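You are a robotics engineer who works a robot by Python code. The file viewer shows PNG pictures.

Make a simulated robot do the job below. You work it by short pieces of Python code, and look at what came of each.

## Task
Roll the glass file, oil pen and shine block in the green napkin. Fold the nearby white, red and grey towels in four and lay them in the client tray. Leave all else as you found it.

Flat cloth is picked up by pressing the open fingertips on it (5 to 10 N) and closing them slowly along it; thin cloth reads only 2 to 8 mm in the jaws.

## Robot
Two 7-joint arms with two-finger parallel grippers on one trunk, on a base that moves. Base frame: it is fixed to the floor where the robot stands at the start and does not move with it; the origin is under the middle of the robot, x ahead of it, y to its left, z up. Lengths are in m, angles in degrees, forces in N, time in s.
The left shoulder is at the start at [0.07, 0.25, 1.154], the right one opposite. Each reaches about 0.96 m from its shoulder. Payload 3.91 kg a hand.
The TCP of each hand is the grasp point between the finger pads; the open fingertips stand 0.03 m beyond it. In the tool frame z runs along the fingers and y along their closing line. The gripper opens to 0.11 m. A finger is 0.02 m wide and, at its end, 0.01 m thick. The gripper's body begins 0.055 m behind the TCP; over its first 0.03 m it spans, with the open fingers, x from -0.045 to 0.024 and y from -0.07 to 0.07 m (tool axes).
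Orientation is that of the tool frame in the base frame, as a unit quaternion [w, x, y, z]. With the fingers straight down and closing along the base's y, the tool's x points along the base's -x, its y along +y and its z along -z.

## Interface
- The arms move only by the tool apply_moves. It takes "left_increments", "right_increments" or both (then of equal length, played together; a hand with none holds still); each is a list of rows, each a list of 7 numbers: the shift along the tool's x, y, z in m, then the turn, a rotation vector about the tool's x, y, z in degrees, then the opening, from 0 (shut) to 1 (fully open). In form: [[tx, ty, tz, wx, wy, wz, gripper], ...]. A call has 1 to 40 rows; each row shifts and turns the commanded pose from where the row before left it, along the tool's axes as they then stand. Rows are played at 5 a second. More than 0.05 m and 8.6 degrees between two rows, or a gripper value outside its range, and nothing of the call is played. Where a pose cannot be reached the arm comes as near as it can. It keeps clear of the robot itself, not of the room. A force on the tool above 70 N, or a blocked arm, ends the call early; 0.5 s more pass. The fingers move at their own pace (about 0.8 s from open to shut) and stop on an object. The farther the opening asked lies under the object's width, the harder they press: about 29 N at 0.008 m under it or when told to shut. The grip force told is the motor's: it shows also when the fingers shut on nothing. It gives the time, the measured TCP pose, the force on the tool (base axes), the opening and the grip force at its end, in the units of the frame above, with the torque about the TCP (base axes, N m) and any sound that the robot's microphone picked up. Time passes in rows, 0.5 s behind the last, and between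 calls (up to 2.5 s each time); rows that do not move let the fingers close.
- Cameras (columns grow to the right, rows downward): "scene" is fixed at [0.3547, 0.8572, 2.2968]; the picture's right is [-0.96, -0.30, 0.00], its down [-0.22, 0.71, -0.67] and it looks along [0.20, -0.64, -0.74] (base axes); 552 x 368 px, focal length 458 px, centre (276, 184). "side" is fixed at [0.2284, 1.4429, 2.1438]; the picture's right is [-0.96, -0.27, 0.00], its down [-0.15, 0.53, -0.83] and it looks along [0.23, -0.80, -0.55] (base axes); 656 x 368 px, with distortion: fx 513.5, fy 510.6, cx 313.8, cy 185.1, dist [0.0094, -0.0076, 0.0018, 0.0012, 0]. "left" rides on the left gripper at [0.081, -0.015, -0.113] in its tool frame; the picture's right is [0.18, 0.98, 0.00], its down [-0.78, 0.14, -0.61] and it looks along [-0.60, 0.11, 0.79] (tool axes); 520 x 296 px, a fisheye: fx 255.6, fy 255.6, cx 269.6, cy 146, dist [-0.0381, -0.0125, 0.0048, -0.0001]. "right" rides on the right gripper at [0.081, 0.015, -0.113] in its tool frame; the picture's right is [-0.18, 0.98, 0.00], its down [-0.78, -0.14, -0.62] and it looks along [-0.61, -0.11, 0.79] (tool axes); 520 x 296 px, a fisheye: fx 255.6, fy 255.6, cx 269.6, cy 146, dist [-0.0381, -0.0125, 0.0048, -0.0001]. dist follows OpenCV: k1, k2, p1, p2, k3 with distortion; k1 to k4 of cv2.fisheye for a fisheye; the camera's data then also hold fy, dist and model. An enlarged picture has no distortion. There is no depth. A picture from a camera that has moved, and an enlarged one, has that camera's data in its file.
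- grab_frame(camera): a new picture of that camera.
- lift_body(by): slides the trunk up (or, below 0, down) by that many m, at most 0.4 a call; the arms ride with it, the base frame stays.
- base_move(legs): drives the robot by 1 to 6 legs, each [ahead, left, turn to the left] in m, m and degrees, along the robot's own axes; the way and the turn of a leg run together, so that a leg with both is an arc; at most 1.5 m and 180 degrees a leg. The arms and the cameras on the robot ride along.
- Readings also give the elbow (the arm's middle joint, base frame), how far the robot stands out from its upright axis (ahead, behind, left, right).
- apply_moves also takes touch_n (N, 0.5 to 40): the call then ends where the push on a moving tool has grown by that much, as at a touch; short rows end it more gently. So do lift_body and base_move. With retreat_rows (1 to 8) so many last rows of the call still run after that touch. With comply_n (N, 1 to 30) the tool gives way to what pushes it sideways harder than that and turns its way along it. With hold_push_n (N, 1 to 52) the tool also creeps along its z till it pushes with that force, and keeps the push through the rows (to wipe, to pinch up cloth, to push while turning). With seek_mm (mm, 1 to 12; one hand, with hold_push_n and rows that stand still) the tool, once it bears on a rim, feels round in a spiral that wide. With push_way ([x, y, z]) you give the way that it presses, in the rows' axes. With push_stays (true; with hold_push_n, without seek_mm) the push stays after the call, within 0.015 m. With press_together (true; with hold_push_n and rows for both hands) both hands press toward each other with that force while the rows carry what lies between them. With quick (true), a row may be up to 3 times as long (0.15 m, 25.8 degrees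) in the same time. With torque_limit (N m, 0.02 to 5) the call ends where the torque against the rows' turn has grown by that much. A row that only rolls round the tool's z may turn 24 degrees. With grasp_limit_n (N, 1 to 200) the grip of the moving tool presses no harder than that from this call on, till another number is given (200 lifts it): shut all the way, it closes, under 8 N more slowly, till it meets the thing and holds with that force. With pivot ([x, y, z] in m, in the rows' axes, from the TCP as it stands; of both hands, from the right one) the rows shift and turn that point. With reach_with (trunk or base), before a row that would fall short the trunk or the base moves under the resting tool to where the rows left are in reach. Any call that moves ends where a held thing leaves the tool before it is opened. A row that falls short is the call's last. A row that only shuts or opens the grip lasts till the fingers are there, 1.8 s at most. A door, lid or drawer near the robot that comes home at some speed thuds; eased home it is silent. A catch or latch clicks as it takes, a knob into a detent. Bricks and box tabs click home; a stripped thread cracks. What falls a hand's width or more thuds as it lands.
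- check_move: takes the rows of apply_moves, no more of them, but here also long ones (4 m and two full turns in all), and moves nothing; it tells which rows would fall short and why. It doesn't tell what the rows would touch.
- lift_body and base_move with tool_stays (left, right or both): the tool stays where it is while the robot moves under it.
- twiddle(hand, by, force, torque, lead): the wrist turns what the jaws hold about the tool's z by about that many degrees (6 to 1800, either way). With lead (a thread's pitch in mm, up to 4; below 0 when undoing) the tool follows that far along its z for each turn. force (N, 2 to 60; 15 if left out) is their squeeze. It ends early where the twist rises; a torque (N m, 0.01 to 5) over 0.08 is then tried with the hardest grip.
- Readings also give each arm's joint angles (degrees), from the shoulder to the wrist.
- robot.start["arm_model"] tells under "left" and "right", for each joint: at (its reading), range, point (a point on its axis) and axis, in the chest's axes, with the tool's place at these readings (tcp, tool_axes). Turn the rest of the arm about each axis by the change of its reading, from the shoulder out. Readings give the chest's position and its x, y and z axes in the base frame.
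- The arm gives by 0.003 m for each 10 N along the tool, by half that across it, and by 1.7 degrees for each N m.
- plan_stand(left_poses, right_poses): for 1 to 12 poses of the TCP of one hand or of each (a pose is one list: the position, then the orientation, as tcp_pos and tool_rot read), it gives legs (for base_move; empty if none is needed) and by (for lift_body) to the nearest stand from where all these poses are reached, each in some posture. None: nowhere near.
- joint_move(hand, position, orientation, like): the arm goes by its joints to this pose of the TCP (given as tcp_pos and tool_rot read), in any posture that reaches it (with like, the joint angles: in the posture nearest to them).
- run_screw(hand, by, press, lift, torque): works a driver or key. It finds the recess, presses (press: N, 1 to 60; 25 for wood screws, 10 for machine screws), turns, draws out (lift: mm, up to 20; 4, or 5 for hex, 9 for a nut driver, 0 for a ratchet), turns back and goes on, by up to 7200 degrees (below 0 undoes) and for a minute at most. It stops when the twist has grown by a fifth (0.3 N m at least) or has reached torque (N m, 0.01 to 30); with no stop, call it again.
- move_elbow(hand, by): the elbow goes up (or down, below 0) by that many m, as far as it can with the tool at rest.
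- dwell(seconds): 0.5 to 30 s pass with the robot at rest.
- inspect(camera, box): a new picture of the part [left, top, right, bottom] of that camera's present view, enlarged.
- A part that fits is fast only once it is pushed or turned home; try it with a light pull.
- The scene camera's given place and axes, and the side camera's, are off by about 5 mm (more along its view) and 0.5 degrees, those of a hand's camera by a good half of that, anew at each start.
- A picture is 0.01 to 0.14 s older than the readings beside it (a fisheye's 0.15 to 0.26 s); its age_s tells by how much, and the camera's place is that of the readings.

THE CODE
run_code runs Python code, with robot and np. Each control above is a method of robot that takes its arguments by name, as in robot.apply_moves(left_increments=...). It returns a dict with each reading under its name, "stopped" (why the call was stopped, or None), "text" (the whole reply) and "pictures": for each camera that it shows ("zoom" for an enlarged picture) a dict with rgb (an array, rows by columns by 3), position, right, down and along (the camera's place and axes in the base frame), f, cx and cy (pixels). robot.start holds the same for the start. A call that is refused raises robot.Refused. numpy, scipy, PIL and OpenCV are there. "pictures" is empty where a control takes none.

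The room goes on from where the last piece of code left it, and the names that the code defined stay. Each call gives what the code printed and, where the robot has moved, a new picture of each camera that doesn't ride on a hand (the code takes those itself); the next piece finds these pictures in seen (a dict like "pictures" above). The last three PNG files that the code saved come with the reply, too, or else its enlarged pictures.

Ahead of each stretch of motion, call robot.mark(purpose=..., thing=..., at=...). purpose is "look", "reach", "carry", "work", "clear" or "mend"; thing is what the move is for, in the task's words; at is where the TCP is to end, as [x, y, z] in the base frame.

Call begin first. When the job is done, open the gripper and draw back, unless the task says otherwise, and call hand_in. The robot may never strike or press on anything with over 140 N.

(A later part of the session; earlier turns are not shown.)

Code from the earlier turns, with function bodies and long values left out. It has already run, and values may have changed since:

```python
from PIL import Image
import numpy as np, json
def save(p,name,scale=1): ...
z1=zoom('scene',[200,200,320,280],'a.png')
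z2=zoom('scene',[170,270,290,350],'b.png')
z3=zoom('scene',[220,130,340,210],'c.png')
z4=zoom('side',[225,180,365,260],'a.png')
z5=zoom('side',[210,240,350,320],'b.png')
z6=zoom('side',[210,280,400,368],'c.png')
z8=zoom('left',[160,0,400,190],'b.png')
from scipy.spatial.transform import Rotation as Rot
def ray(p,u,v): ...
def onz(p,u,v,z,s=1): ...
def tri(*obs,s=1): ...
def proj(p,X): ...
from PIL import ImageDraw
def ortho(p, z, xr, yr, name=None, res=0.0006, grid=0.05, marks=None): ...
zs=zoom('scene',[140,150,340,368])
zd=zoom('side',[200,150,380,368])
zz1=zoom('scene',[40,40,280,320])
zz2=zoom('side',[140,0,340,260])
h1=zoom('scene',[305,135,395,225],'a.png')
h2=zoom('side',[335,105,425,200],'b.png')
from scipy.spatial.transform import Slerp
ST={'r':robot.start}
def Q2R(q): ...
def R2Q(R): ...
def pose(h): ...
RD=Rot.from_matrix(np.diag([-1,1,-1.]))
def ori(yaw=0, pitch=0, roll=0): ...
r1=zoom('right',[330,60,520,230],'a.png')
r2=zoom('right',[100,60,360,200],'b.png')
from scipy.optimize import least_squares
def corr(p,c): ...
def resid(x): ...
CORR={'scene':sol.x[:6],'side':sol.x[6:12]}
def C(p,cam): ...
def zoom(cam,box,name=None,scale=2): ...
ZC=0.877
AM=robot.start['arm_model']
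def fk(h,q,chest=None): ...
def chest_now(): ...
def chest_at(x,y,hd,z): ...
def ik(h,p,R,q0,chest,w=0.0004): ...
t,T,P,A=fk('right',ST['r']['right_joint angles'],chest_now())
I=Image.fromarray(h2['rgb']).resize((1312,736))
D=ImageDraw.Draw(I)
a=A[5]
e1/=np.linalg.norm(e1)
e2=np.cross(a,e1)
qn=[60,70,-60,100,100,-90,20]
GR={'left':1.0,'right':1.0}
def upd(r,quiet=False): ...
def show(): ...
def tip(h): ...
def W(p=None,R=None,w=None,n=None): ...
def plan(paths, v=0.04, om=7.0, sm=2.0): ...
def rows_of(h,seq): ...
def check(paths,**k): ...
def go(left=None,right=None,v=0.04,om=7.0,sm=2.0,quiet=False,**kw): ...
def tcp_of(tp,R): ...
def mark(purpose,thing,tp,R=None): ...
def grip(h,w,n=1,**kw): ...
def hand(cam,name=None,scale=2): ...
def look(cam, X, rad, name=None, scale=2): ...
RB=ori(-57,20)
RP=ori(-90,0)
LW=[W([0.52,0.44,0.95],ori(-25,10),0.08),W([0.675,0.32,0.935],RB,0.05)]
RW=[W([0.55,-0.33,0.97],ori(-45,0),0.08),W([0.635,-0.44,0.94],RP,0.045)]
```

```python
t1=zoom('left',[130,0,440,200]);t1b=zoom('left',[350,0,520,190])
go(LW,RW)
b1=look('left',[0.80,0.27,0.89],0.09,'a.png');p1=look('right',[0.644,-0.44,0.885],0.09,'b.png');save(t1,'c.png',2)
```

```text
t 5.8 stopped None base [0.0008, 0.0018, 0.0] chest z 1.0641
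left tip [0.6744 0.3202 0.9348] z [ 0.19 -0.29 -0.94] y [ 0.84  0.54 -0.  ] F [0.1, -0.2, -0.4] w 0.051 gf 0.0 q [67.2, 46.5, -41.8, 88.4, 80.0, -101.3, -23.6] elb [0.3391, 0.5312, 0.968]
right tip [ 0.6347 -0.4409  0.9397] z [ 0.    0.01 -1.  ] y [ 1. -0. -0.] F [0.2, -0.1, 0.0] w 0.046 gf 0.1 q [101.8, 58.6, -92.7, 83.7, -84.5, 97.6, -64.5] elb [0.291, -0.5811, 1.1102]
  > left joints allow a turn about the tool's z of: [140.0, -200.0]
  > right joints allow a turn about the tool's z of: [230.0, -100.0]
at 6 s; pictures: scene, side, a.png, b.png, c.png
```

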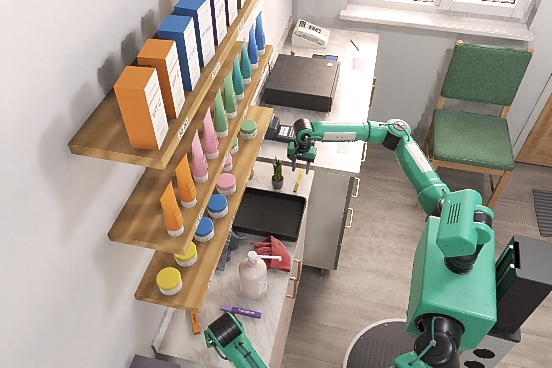

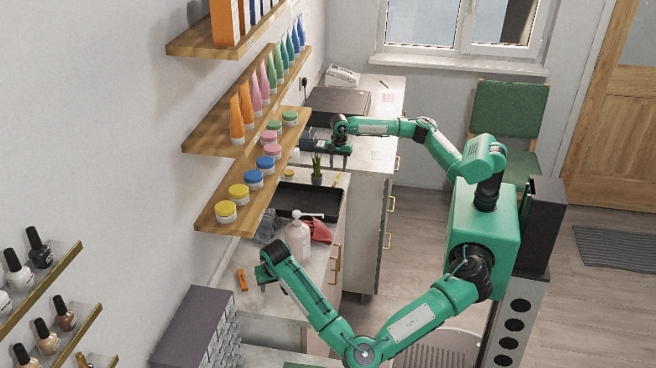

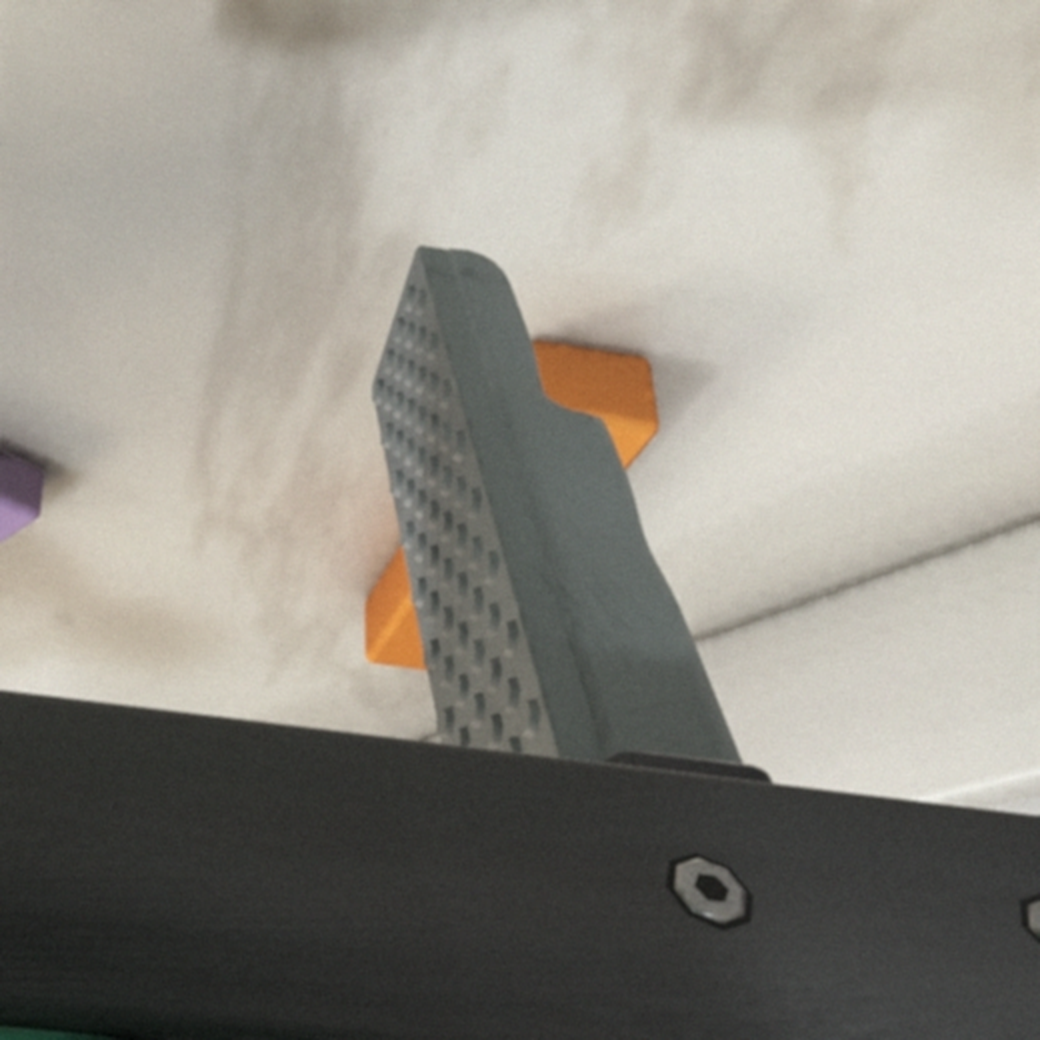

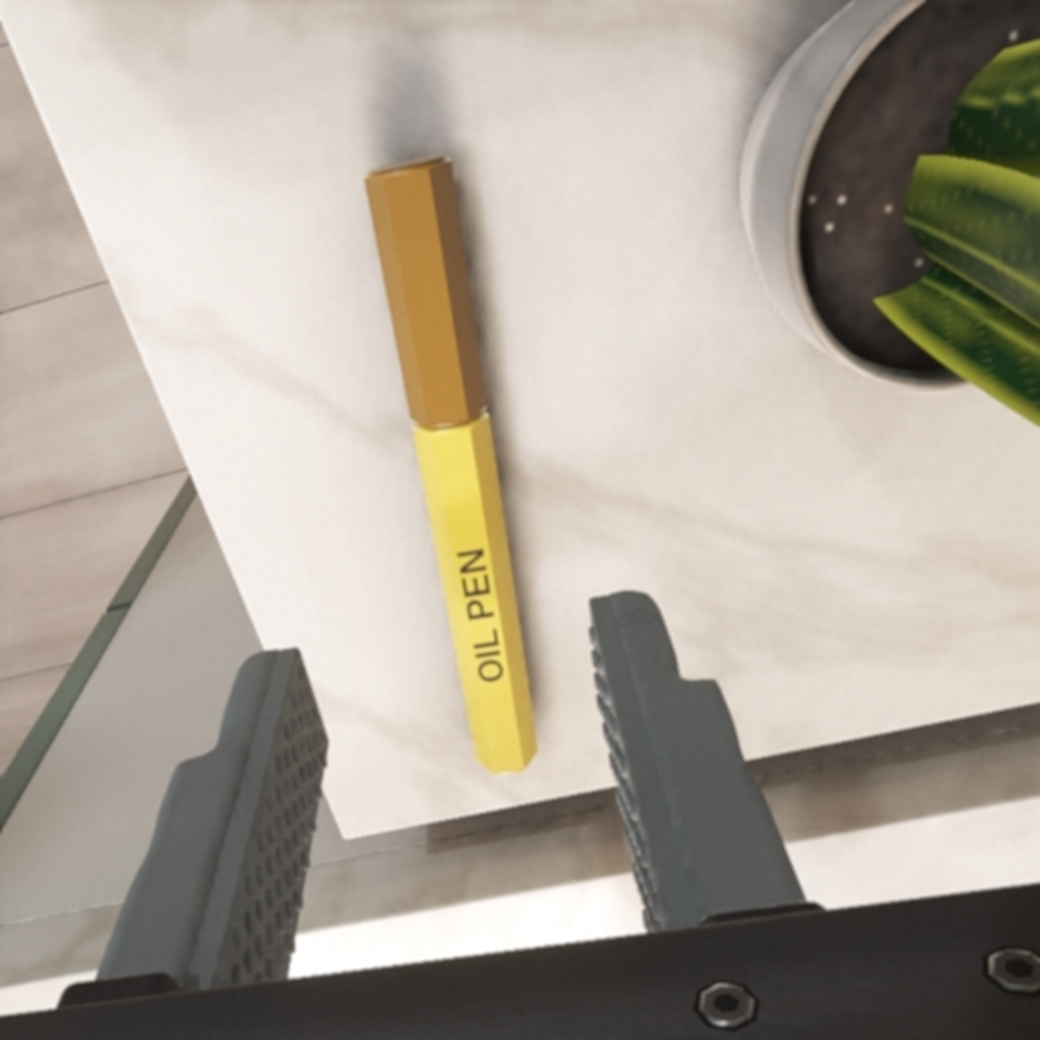

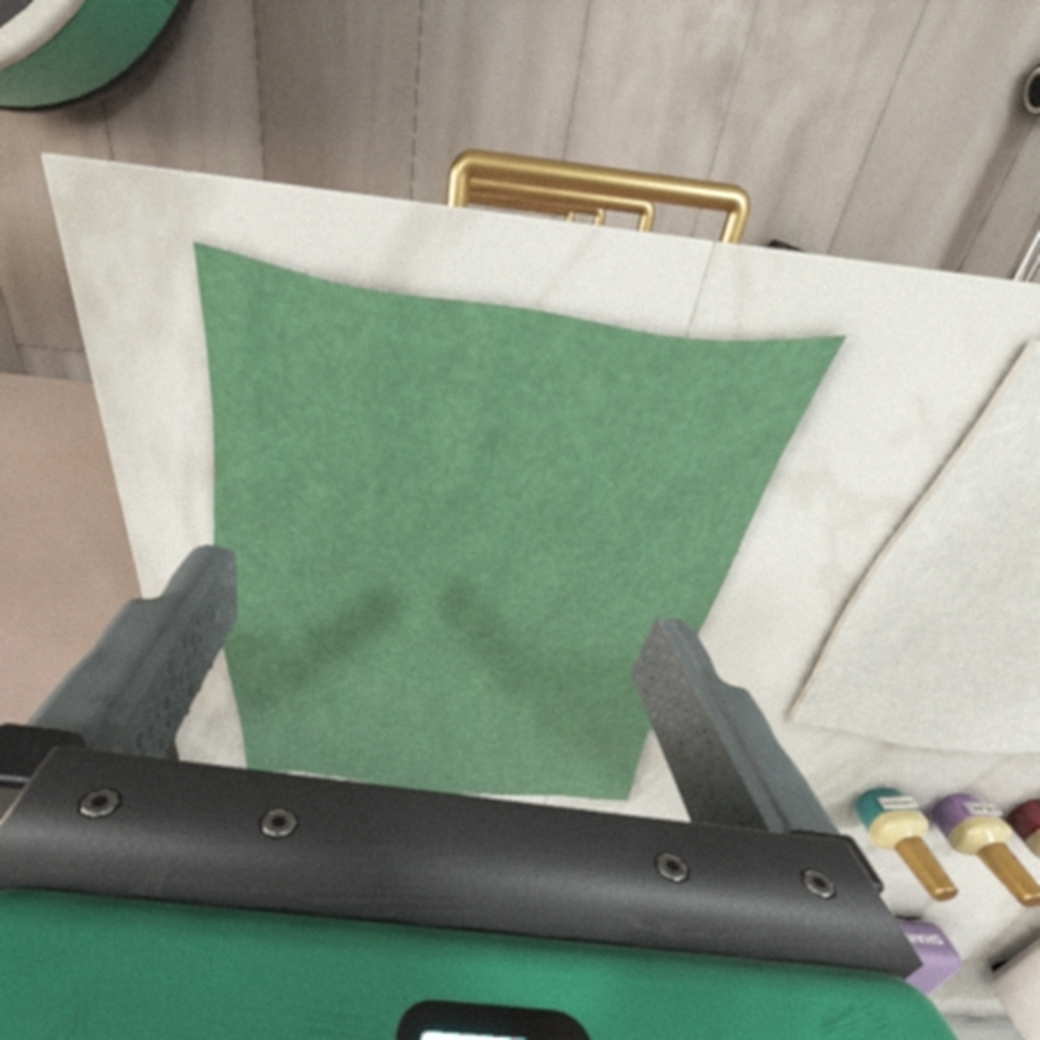

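```python
print('counter corner',tri((p1,343,838),(r2,119,629),(z3,868,375),s=2),tri((p1,343,838),(r2,119,629),s=2))
print('pen ends',onz(p1,410,165,0.884,s=2),onz(p1,503,758,0.884,s=2))
print('pen width',onz(p1,412,420,0.884,s=2),onz(p1,488,412,0.884,s=2))
print('block near top corner (+x)',tri((b1,656,428),(z5,298,456),(z2,220,582),s=2))
print('block far top corner (-x)',tri((b1,368,660),(z5,304,264),s=2))
print('block near bottom corner',onz(b1,648,356,0.877,s=2),tri((b1,648,356),(z5,303,485),s=2))
print('file far corner',tri((b1,41,514),(z2,462,352),s=2))
print('table corner',tri((t1,42,154),(z8,38,11),s=2),tri((t1,42,154),(z8,38,11),(z6,1155,666),s=2))
for a,b in [((195,242),(194,105)),((846,337),(901,209)),((629,799),(685,782)),((792,719),(873,676))]:
    print(tri((t1,*a),(z8,*b),s=2))
save(hand('left'),'a.png',2)
g1=look('left',[0.80,0.0,0.9],0.15,'b.png')
```

```text
counter corner (array([ 0.5921, -0.5147,  0.8856]), [0.0025, 0.0016, 0.0031]) (array([ 0.5905, -0.5153,  0.8856]), [0.0013, 0.0013])
pen ends [ 0.6379 -0.3751  0.884 ] [ 0.6349 -0.5002  0.884 ]
pen width [ 0.6295 -0.4165  0.884 ] [ 0.6445 -0.4177  0.884 ]
block near top corner (+x) (array([0.7892, 0.317 , 0.8959]), [0.0007, 0.0006, 0.0004])
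block far top corner (-x) (array([0.8251, 0.2234, 0.8969]), [0.0012, 0.0012])
block near bottom corner [0.7944 0.3142 0.877 ] (array([0.789 , 0.3171, 0.8812]), [0.0003, 0.0003])
file far corner (array([0.7413, 0.2095, 0.8923]), [0.0006, 0.0006])
table corner (array([0.3059, 0.4001, 0.7723]), [0.0001, 0.0001]) (array([0.3066, 0.3973, 0.7656]), [0.0007, 0.0007, 0.0012])
(array([0.3218, 0.447 , 0.7673]), [0.0, 0.0])
(array([0.3083, 0.6922, 0.7775]), [0.0, 0.0])
(array([0.5754, 0.7067, 0.7701]), [0.0004, 0.0004])
(array([0.4932, 0.7762, 0.7706]), [0.0008, 0.0008])
at 6 s; pictures: a.png, b.png
```

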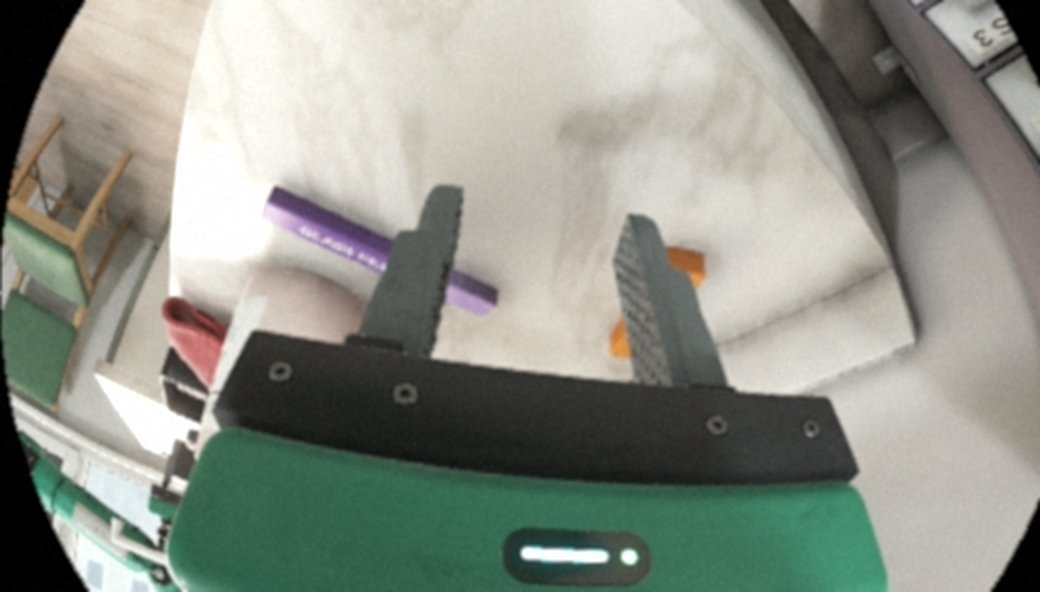

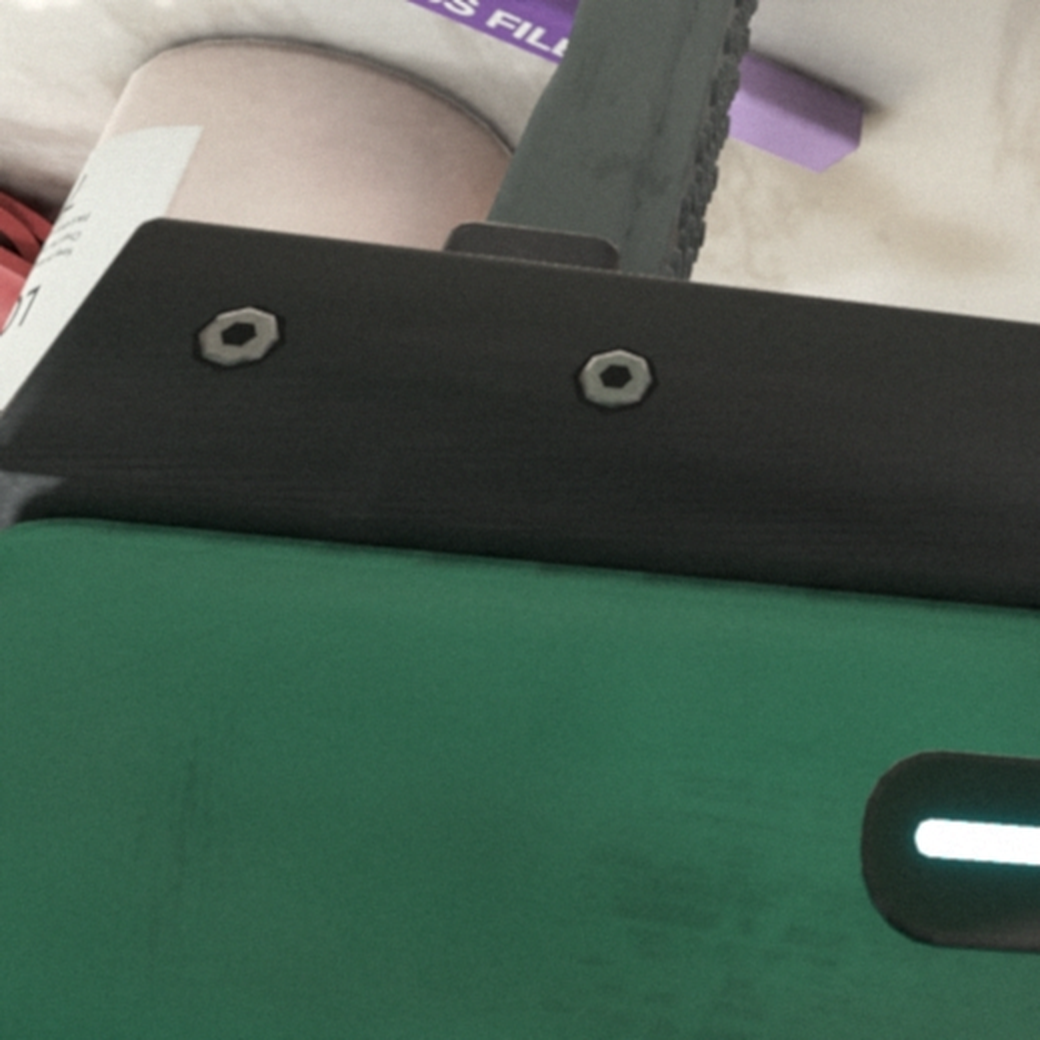

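```python
def toolframe(p,P,R):
    q=dict(p);q['position']=R.inv().apply(np.array(p['position'])-P)
    for k in('right','down','along'): q[k]=R.inv().apply(np.array(p[k],float))
    return q
sL=(np.array(robot.start['left_tcp_pos']),Q2R(robot.start['left_tool_rot']));sR=(np.array(robot.start['right_tcp_pos']),Q2R(robot.start['right_tool_rot']))
obs={'left':[(toolframe(z8,*sL),166,553,[.01,-.055,.03]),(toolframe(z8,*sL),170,640,[-.01,-.055,.03]),(toolframe(z8,*sL),765,651,[.01,.055,.03]),(toolframe(z8,*sL),731,724,[-.01,.055,.03]),(toolframe(b1,*pose('left')),420,247,[.01,.0253,.03]),(toolframe(b1,*pose('left')),373,392,[-.01,.0253,.03])],
'right':[(toolframe(r2,*sR),424,488,[.01,-.055,.03]),(toolframe(r2,*sR),458,565,[-.01,-.055,.03]),(toolframe(r1,*sR),70,368,[.01,.055,.03]),(toolframe(r1,*sR),68,438,[-.01,.055,.03]),(toolframe(p1,*pose('right')),298,650,[.01,-.0228,.03]),(toolframe(p1,*pose('right')),328,745,[-.01,-.0228,.03]),(toolframe(p1,*pose('right')),589,600,[.01,.0228,.03])]}
for h in obs:
    for p,u,v,X in obs[h]: print(h,X,onz(p,u,v,0.03,s=2)-X)
```

```text
left [0.01, -0.055, 0.03] [-0.003  -0.0001  0.    ]
left [-0.01, -0.055, 0.03] [-0.0009  0.0001  0.    ]
left [0.01, 0.055, 0.03] [-0.0029  0.002   0.    ]
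left [-0.01, 0.055, 0.03] [-0.0003  0.0019  0.    ]
left [0.01, 0.0253, 0.03] [-0.0026  0.0024 -0.    ]
left [-0.01, 0.0253, 0.03] [-0.0023  0.0024 -0.    ]
right [0.01, -0.055, 0.03] [-0.0019 -0.001   0.    ]
right [-0.01, -0.055, 0.03] [-0.0009 -0.0012  0.    ]
right [0.01, 0.055, 0.03] [-0.001   0.0007  0.    ]
right [-0.01, 0.055, 0.03] [-0.0001  0.0008  0.    ]
right [0.01, -0.0228, 0.03] [-0.0025 -0.003  -0.    ]
right [-0.01, -0.0228, 0.03] [-0.0018 -0.003  -0.    ]
right [0.01, 0.0228, 0.03] [-0.002  -0.0007 -0.    ]
at 6 s; pictures: none, as the robot has not moved
```

```python
RP=ori(-91,0)
mark('reach','shine block',[0.807,0.270,0.886],RB)
go([W([0.765,0.292,0.914],RB),W([0.805,0.272,0.908],RB)],[W([0.637,-0.44,0.91],RP,0.04),W([0.638,-0.44,0.897],RP)],v=0.03)
b2=look('left',[0.807,0.27,0.89],0.07,'a.png');p2=look('right',[0.638,-0.44,0.885],0.07,'b.png')
s1=look('side',[0.77,0.3,1.05],0.2,'c.png')
```

```text
t 7.6 stopped None base [0.0008, 0.0018, 0.0] chest z 1.064
left tip [0.8059 0.2717 0.9086] z [ 0.19 -0.29 -0.94] y [0.84 0.54 0.  ] F [0.0, -0.3, -0.1] w 0.051 gf 0.0 q [76.4, 28.1, -47.5, 56.6, 70.7, -95.3, -36.4] elb [0.423, 0.425, 0.9928]
right tip [ 0.638  -0.4406  0.8967] z [-0. -0. -1.] y [ 1.   -0.02  0.  ] F [0.2, -0.2, 0.0] w 0.039 gf 0.0 q [98.1, 58.9, -93.5, 84.7, -86.5, 93.6, -63.1] elb [0.2921, -0.5819, 1.0953]
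  > left joints allow a turn about the tool's z of: [130.0, -250.0]
  > right joints allow a turn about the tool's z of: [230.0, -100.0]
at 8 s; pictures: scene, side, a.png, b.png, c.png
```

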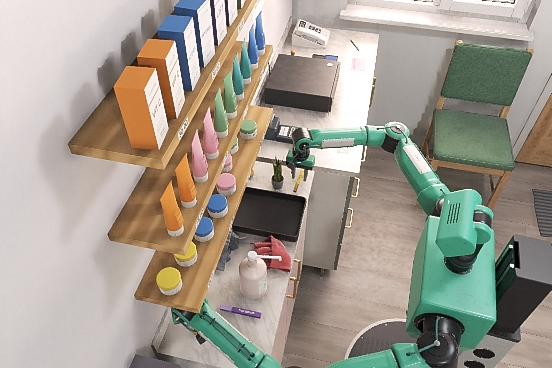

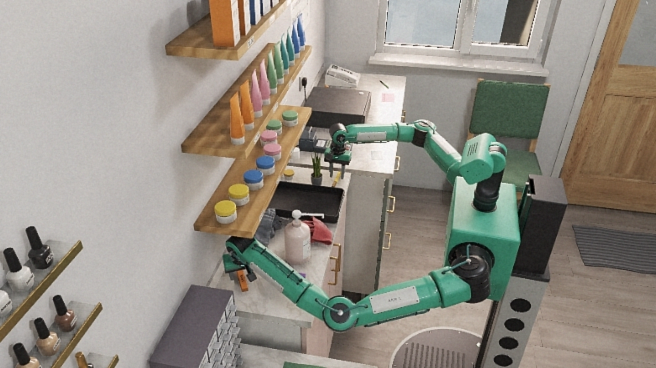

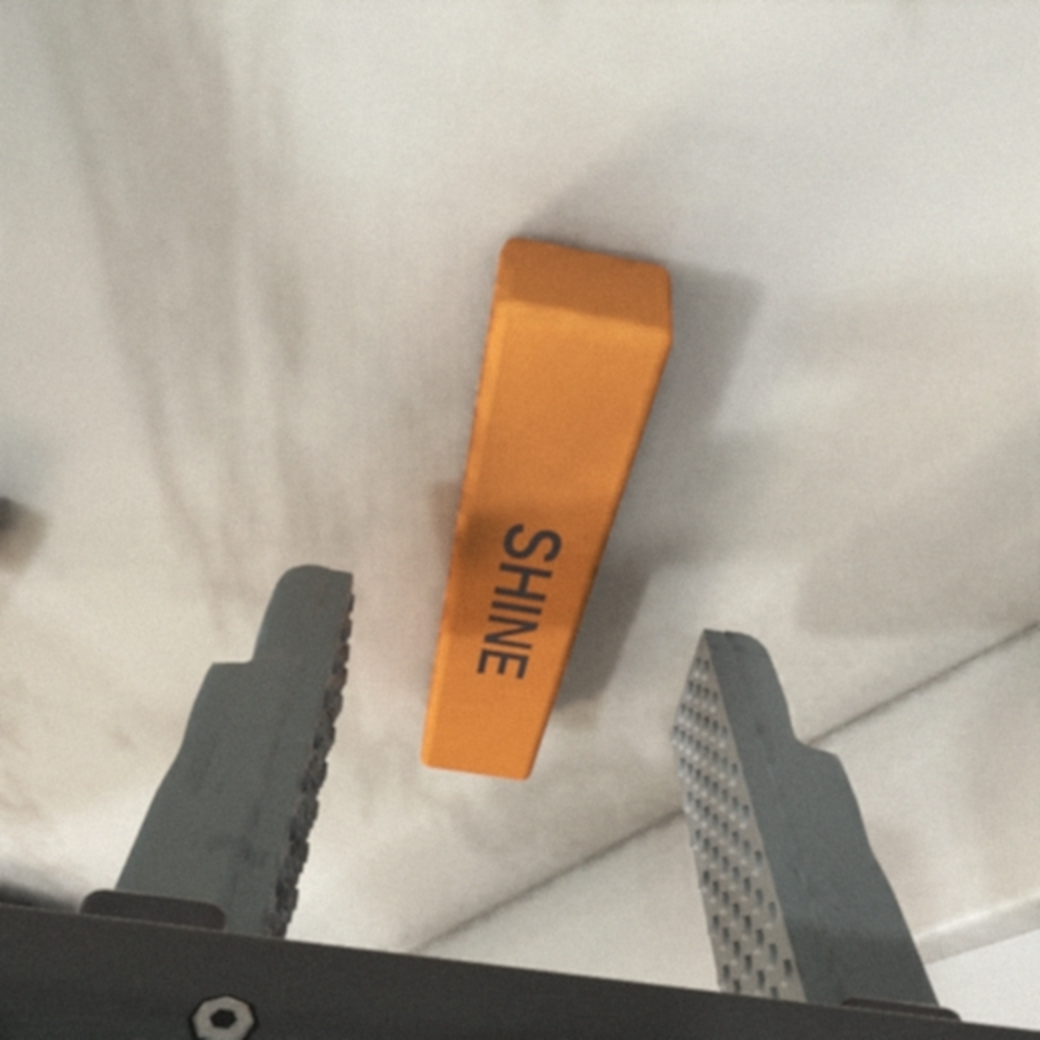

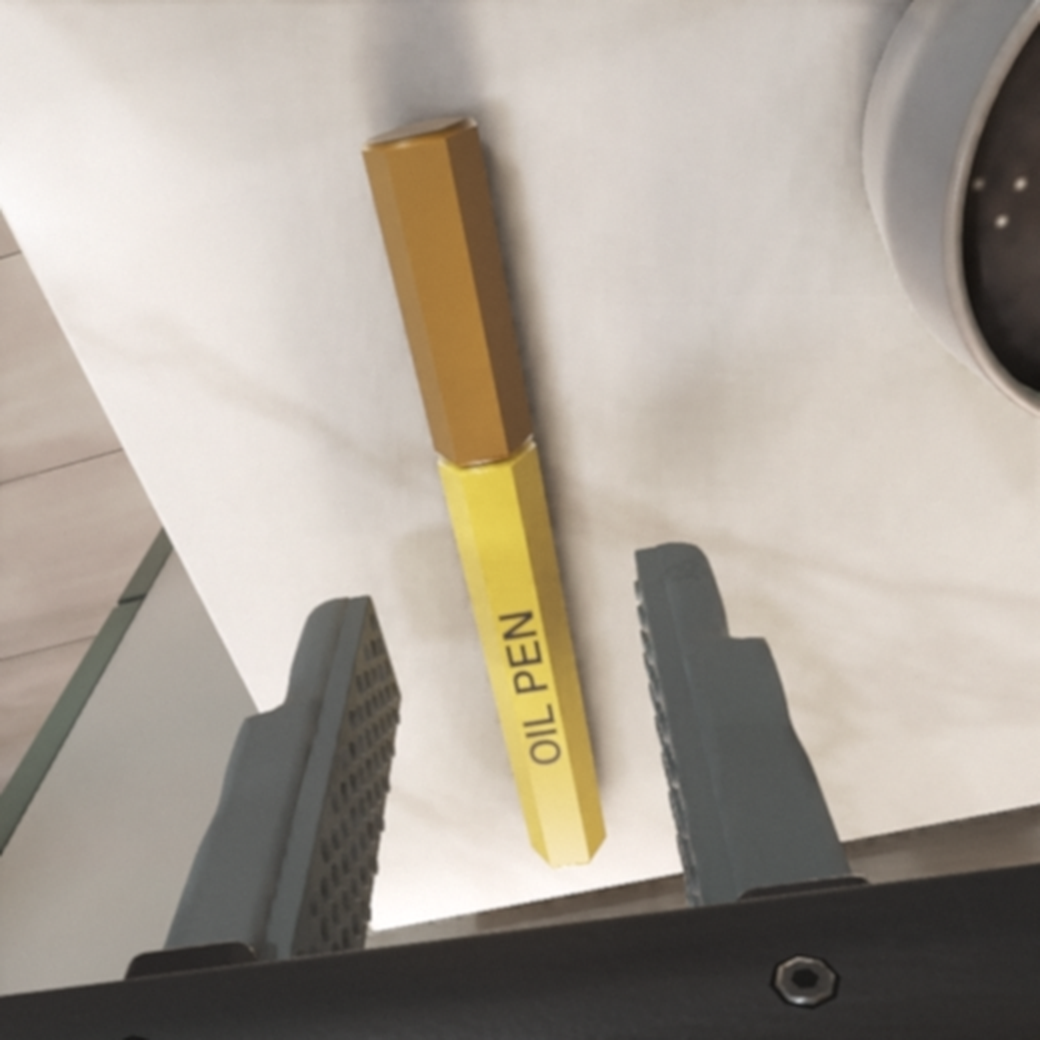

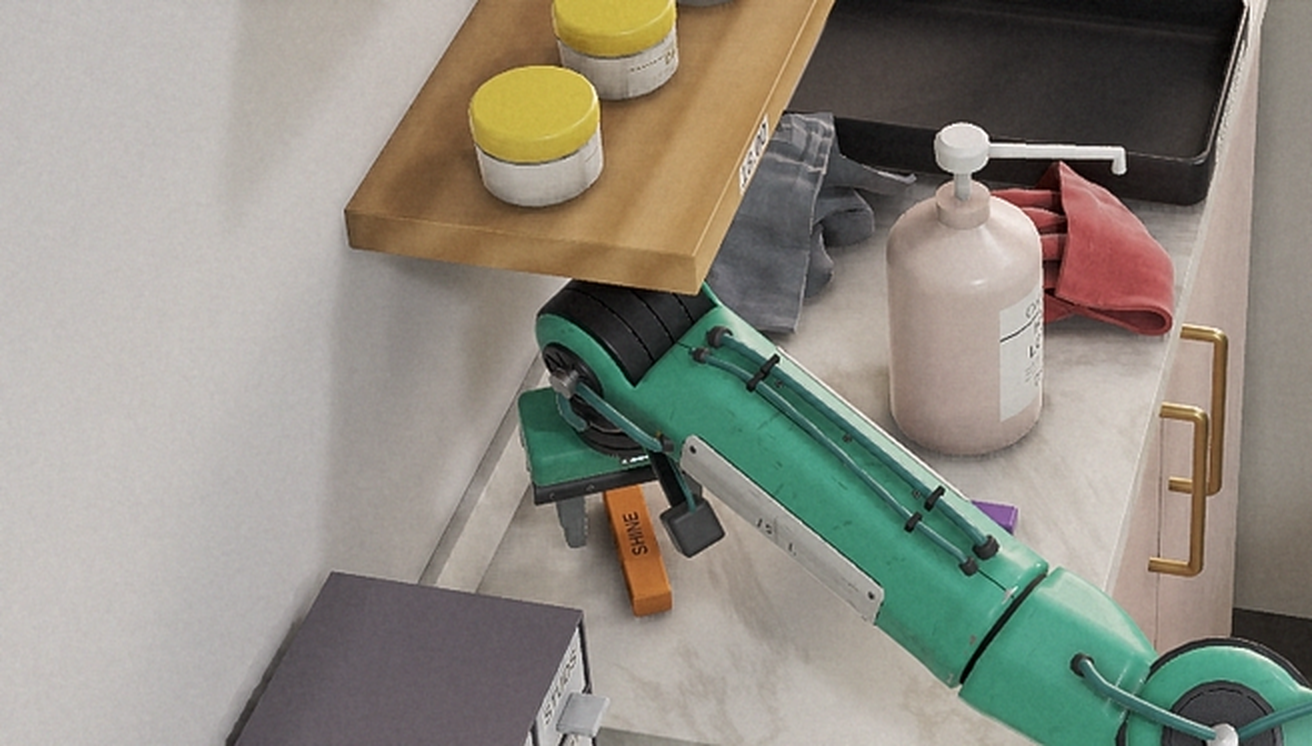

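```python
print('pen top',tri((p1,447,428),(p2,482,466),s=2),'block bottom',tri((b1,648,356),(b2,667,267),s=2),'block top',tri((b1,656,428),(b2,671,335),s=2),tri((b1,368,660),(b2,423,765),s=2))
print([onz(b2,u,v,0.896,s=2) for u,v in [(495,300),(671,335),(423,765),(529,779)]])
```

```text
pen top (array([ 0.637 , -0.4158,  0.8959]), [0.0002, 0.0002]) block bottom (array([0.7894, 0.3165, 0.8811]), [0.0003, 0.0003]) block top (array([0.7891, 0.3166, 0.8964]), [0.0001, 0.0001]) (array([0.8272, 0.2201, 0.8964]), [0.0003, 0.0003])
[array([0.7709, 0.3048, 0.896 ]), array([0.7893, 0.3166, 0.896 ]), array([0.8277, 0.2192, 0.896 ]), array([0.8456, 0.2313, 0.896 ])]
at 8 s; pictures: none, as the robot has not moved
```

```python
ZC=0.881
go([W([0.8075,0.268,0.8865],RB,0.042)],[W([0.638,-0.44,0.8845],RP,0.032)],v=0.008,touch_n=4)
grip(['left','right'],0.0,grasp_limit_n=10)
```

```text
t 9.2 stopped None base [0.0008, 0.0018, 0.0] chest z 1.064
left tip [0.8073 0.2682 0.888 ] z [ 0.19 -0.28 -0.94] y [0.84 0.55 0.  ] F [0.7, 0.3, 2.8] w 0.0412 gf 0.1 q [74.8, 27.8, -47.7, 56.6, 70.1, -93.8, -36.6] elb [0.4219, 0.424, 0.9831]
right tip [ 0.6373 -0.4402  0.8846] z [-0. -0. -1.] y [ 1.   -0.01 -0.  ] F [0.3, -0.1, 0.1] w 0.032 gf 0.0 q [97.0, 59.0, -93.7, 84.9, -86.8, 92.5, -63.6] elb [0.2921, -0.5821, 1.09]
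  > left joints allow a turn about the tool's z of: [130.0, -250.0]
  > right joints allow a turn about the tool's z of: [230.0, -100.0]
t 11.7 stopped None base [0.0008, 0.0018, 0.0] chest z 1.064
left tip [0.807  0.2683 0.888 ] z [ 0.19 -0.29 -0.94] y [0.84 0.54 0.  ] F [0.7, 0.2, 2.3] w 0.0192 gf 7.7 q [74.7, 27.9, -47.6, 56.7, 70.2, -93.8, -36.6] elb [0.421, 0.4238, 0.982]
right tip [ 0.6376 -0.4406  0.8843] z [ 0. -0. -1.] y [ 1.   -0.01  0.  ] F [0.5, -0.2, 0.3] w 0.014 gf 7.9 q [96.9, 59.0, -93.6, 85.0, -87.0, 92.4, -63.5] elb [0.2921, -0.5833, 1.0902]
  > left joints allow a turn about the tool's z of: [130.0, -250.0]
  > right joints allow a turn about the tool's z of: [230.0, -100.0]
at 12 s; pictures: scene, side
```

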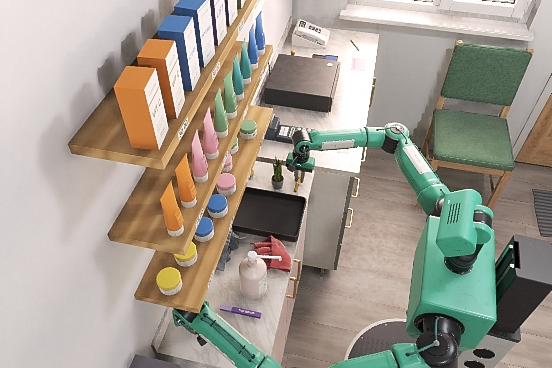

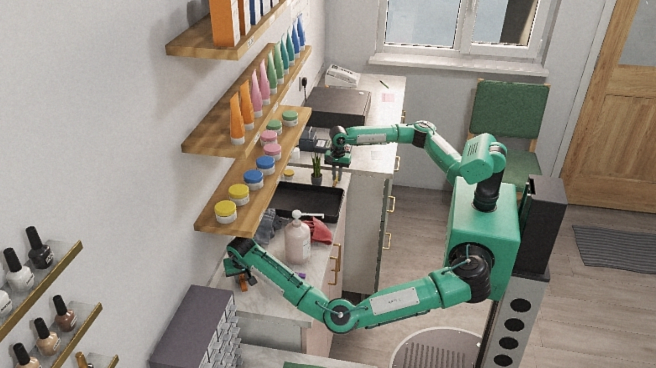

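```python
RB2=ori(-87.2,20)
LW=[W([0.80,0.272,0.908],RB,n=2),W([0.66,0.33,0.915],RB),W([0.49,0.50,0.90],ori(-78,20)),W([0.443,0.570,0.82],RB2),W([0.442,0.572,0.785],RB2,n=2)]
RW=[W([0.636,-0.44,0.92]),W([0.56,-0.40,0.975]),W([0.48,-0.25,0.98],ori(-87,0)),W([0.46,-0.18,0.98])]
check({'left':LW,'right':RW},v=0.035)
mark('carry','shine block',[0.442,0.572,0.77],RB2)
go(LW,RW,v=0.035)
n1=hand('left','a.png');n2=hand('right','b.png')
```

```text
21 rows: every row is in reach
t 16.8 stopped None base [0.0008, 0.0018, 0.0] chest z 1.0645
left tip [0.4416 0.5699 0.7839] z [ 0.02 -0.34 -0.94] y [ 1.    0.05 -0.  ] F [0.2, -0.1, -0.2] w 0.0189 gf 8.4 q [26.7, 94.1, -41.1, 96.6, 112.9, -73.7, -88.5] elb [0.076, 0.6501, 1.0861]
right tip [ 0.4614 -0.1775  0.9814] z [-0.  0. -1.] y [ 1.    0.05 -0.  ] F [0.2, -0.2, -0.1] w 0.014 gf 8.0 q [107.6, 46.9, -87.6, 120.3, -71.7, 96.6, -17.9] elb [0.3441, -0.528, 1.152]
  > left joints allow a turn about the tool's z of: [80.0, -260.0]
  > right joints allow a turn about the tool's z of: [210.0, -150.0]
at 17 s; pictures: scene, side, a.png, b.png
```

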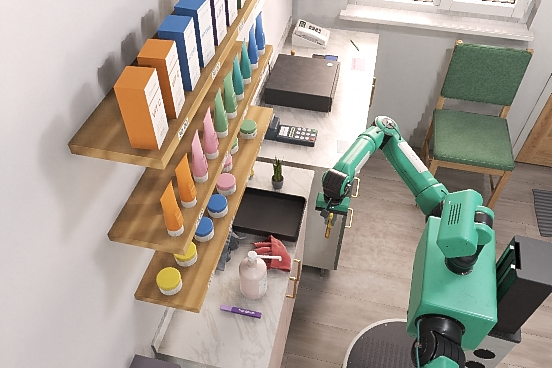

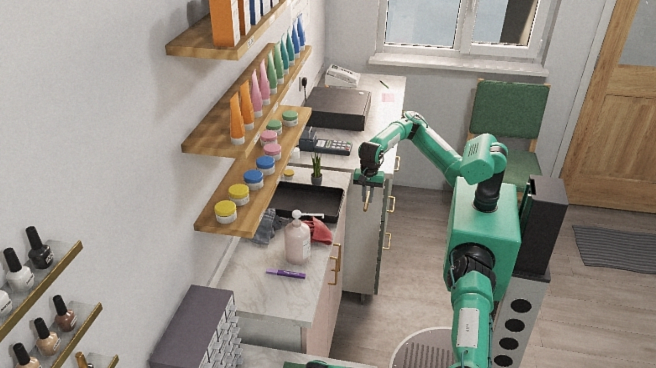

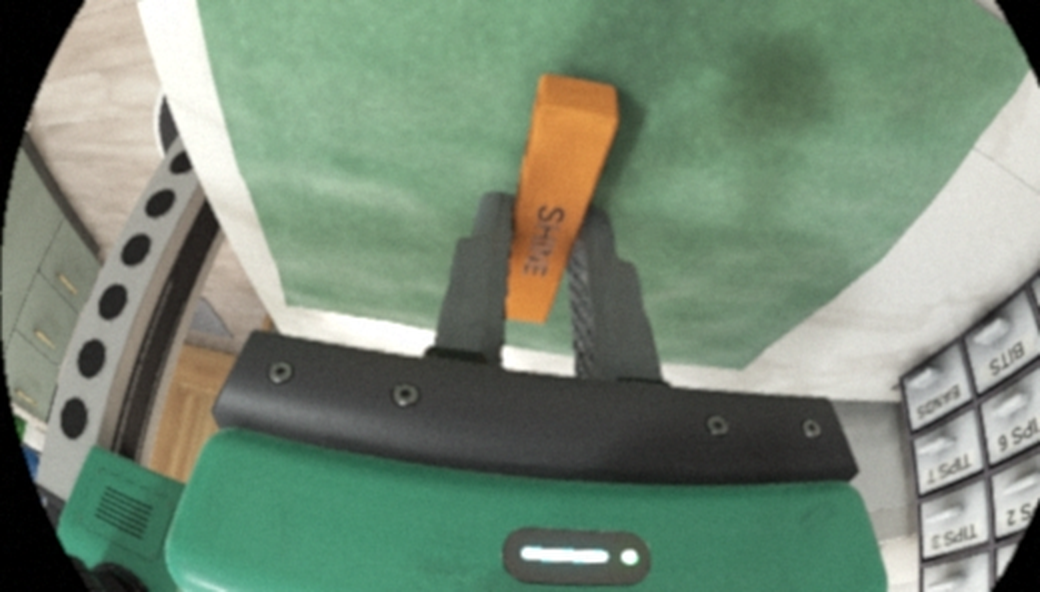

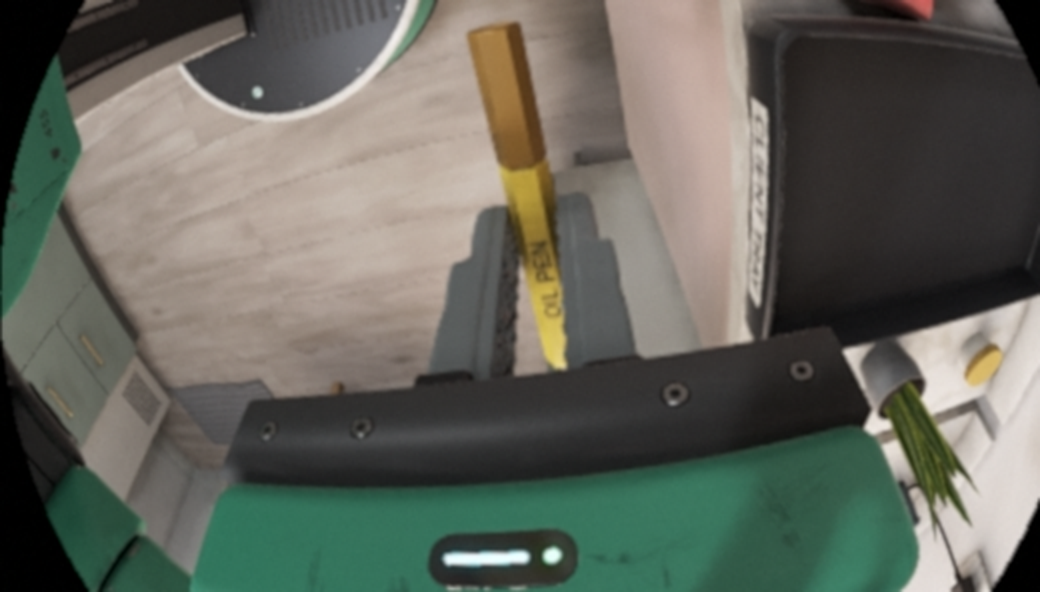

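```python
go([W([0.442,0.572,0.760],RB2)],v=0.006,touch_n=2.5)
```

```text
t 18.6 stopped stopped in row 6 (left hand): the force on the tool changed by as much as was asked; the commanded pose now lies on the row's line, as far along as the tool got base [0.0008, 0.0018, 0.0] chest z 1.0644
left tip [0.4418 0.571  0.7689] z [ 0.02 -0.34 -0.94] y [ 1.    0.05 -0.  ] F [-0.3, 0.4, 1.6] w 0.0189 gf 8.1 q [26.0, 93.3, -41.9, 95.9, 112.4, -72.4, -89.2] elb [0.079, 0.65, 1.08]
right tip [ 0.4612 -0.1781  0.981 ] z [-0.  0. -1.] y [ 1.    0.05 -0.  ] F [0.0, -0.2, -0.1] w 0.014 gf 8.2 q [107.5, 47.0, -87.6, 120.4, -71.8, 96.6, -18.0] elb [0.3439, -0.5288, 1.152]
  > left joints allow a turn about the tool's z of: [80.0, -260.0]
  > stopped in row 6 (left hand): the force on the tool changed by as much as was asked; the commanded pose now lies on the row's line, as far along as the tool got
at 19 s; pictures: scene, side
```

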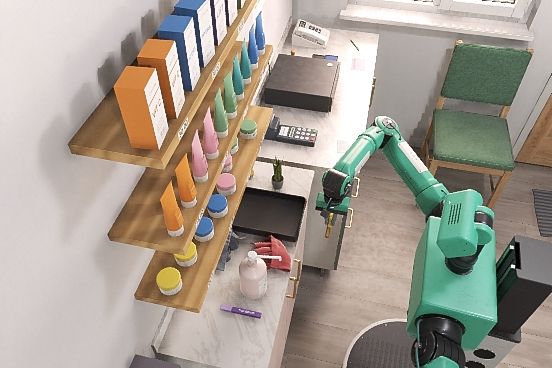

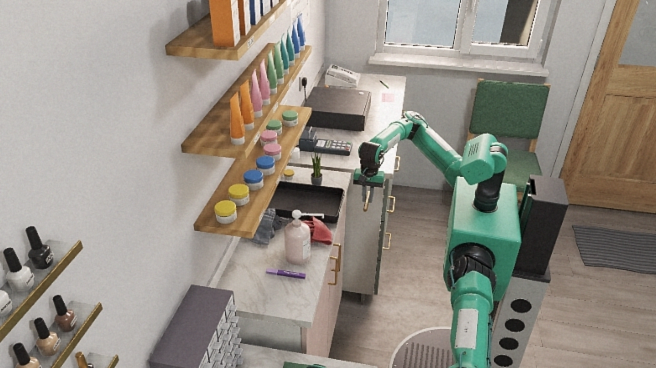

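```python
RF=ori(4,25)
mark('clear','shine block',[0.442,0.571,0.81],RB2)
go([W([0.442,0.571,0.7705],w=0.032,n=2),W([0.442,0.571,0.772],n=1),W([0.442,0.571,0.80],n=2)],sm=1,quiet=True)
nb=hand('left','c.png')
mark('reach','glass file',[0.613,0.192,0.888],RF)
LW=[W([0.45,0.53,0.87],ori(-72,20)),W([0.50,0.33,0.94],ori(-20,24),0.04),W([0.595,0.205,0.935],RF),W([0.611,0.194,0.908],RF,n=2)]
go(LW)
f1=look('left',[0.65,0.195,0.89],0.08,'a.png');look('scene',[0.62,0.16,0.97],0.15,'b.png');
```

```text
t 25.0 stopped None base [0.0008, 0.0018, 0.0] chest z 1.0641
left tip [0.612  0.1949 0.9081] z [ 0.42  0.03 -0.91] y [-0.07  1.    0.  ] F [0.1, 0.1, 0.1] w 0.041 gf 0.0 q [71.5, 41.3, -59.7, 114.3, 59.7, -102.4, 65.0] elb [0.3689, 0.5011, 0.9749]
right tip [ 0.4612 -0.1792  0.9811] z [-0.    0.01 -1.  ] y [ 1.    0.05 -0.  ] F [0.1, 0.0, 0.0] w 0.014 gf 8.0 q [107.6, 47.0, -87.6, 120.5, -71.7, 96.7, -17.9] elb [0.3431, -0.5291, 1.152]
  > left joints allow a turn about the tool's z of: [240.0, -110.0]
at 25 s; pictures: scene, side, c.png, a.png, b.png
```

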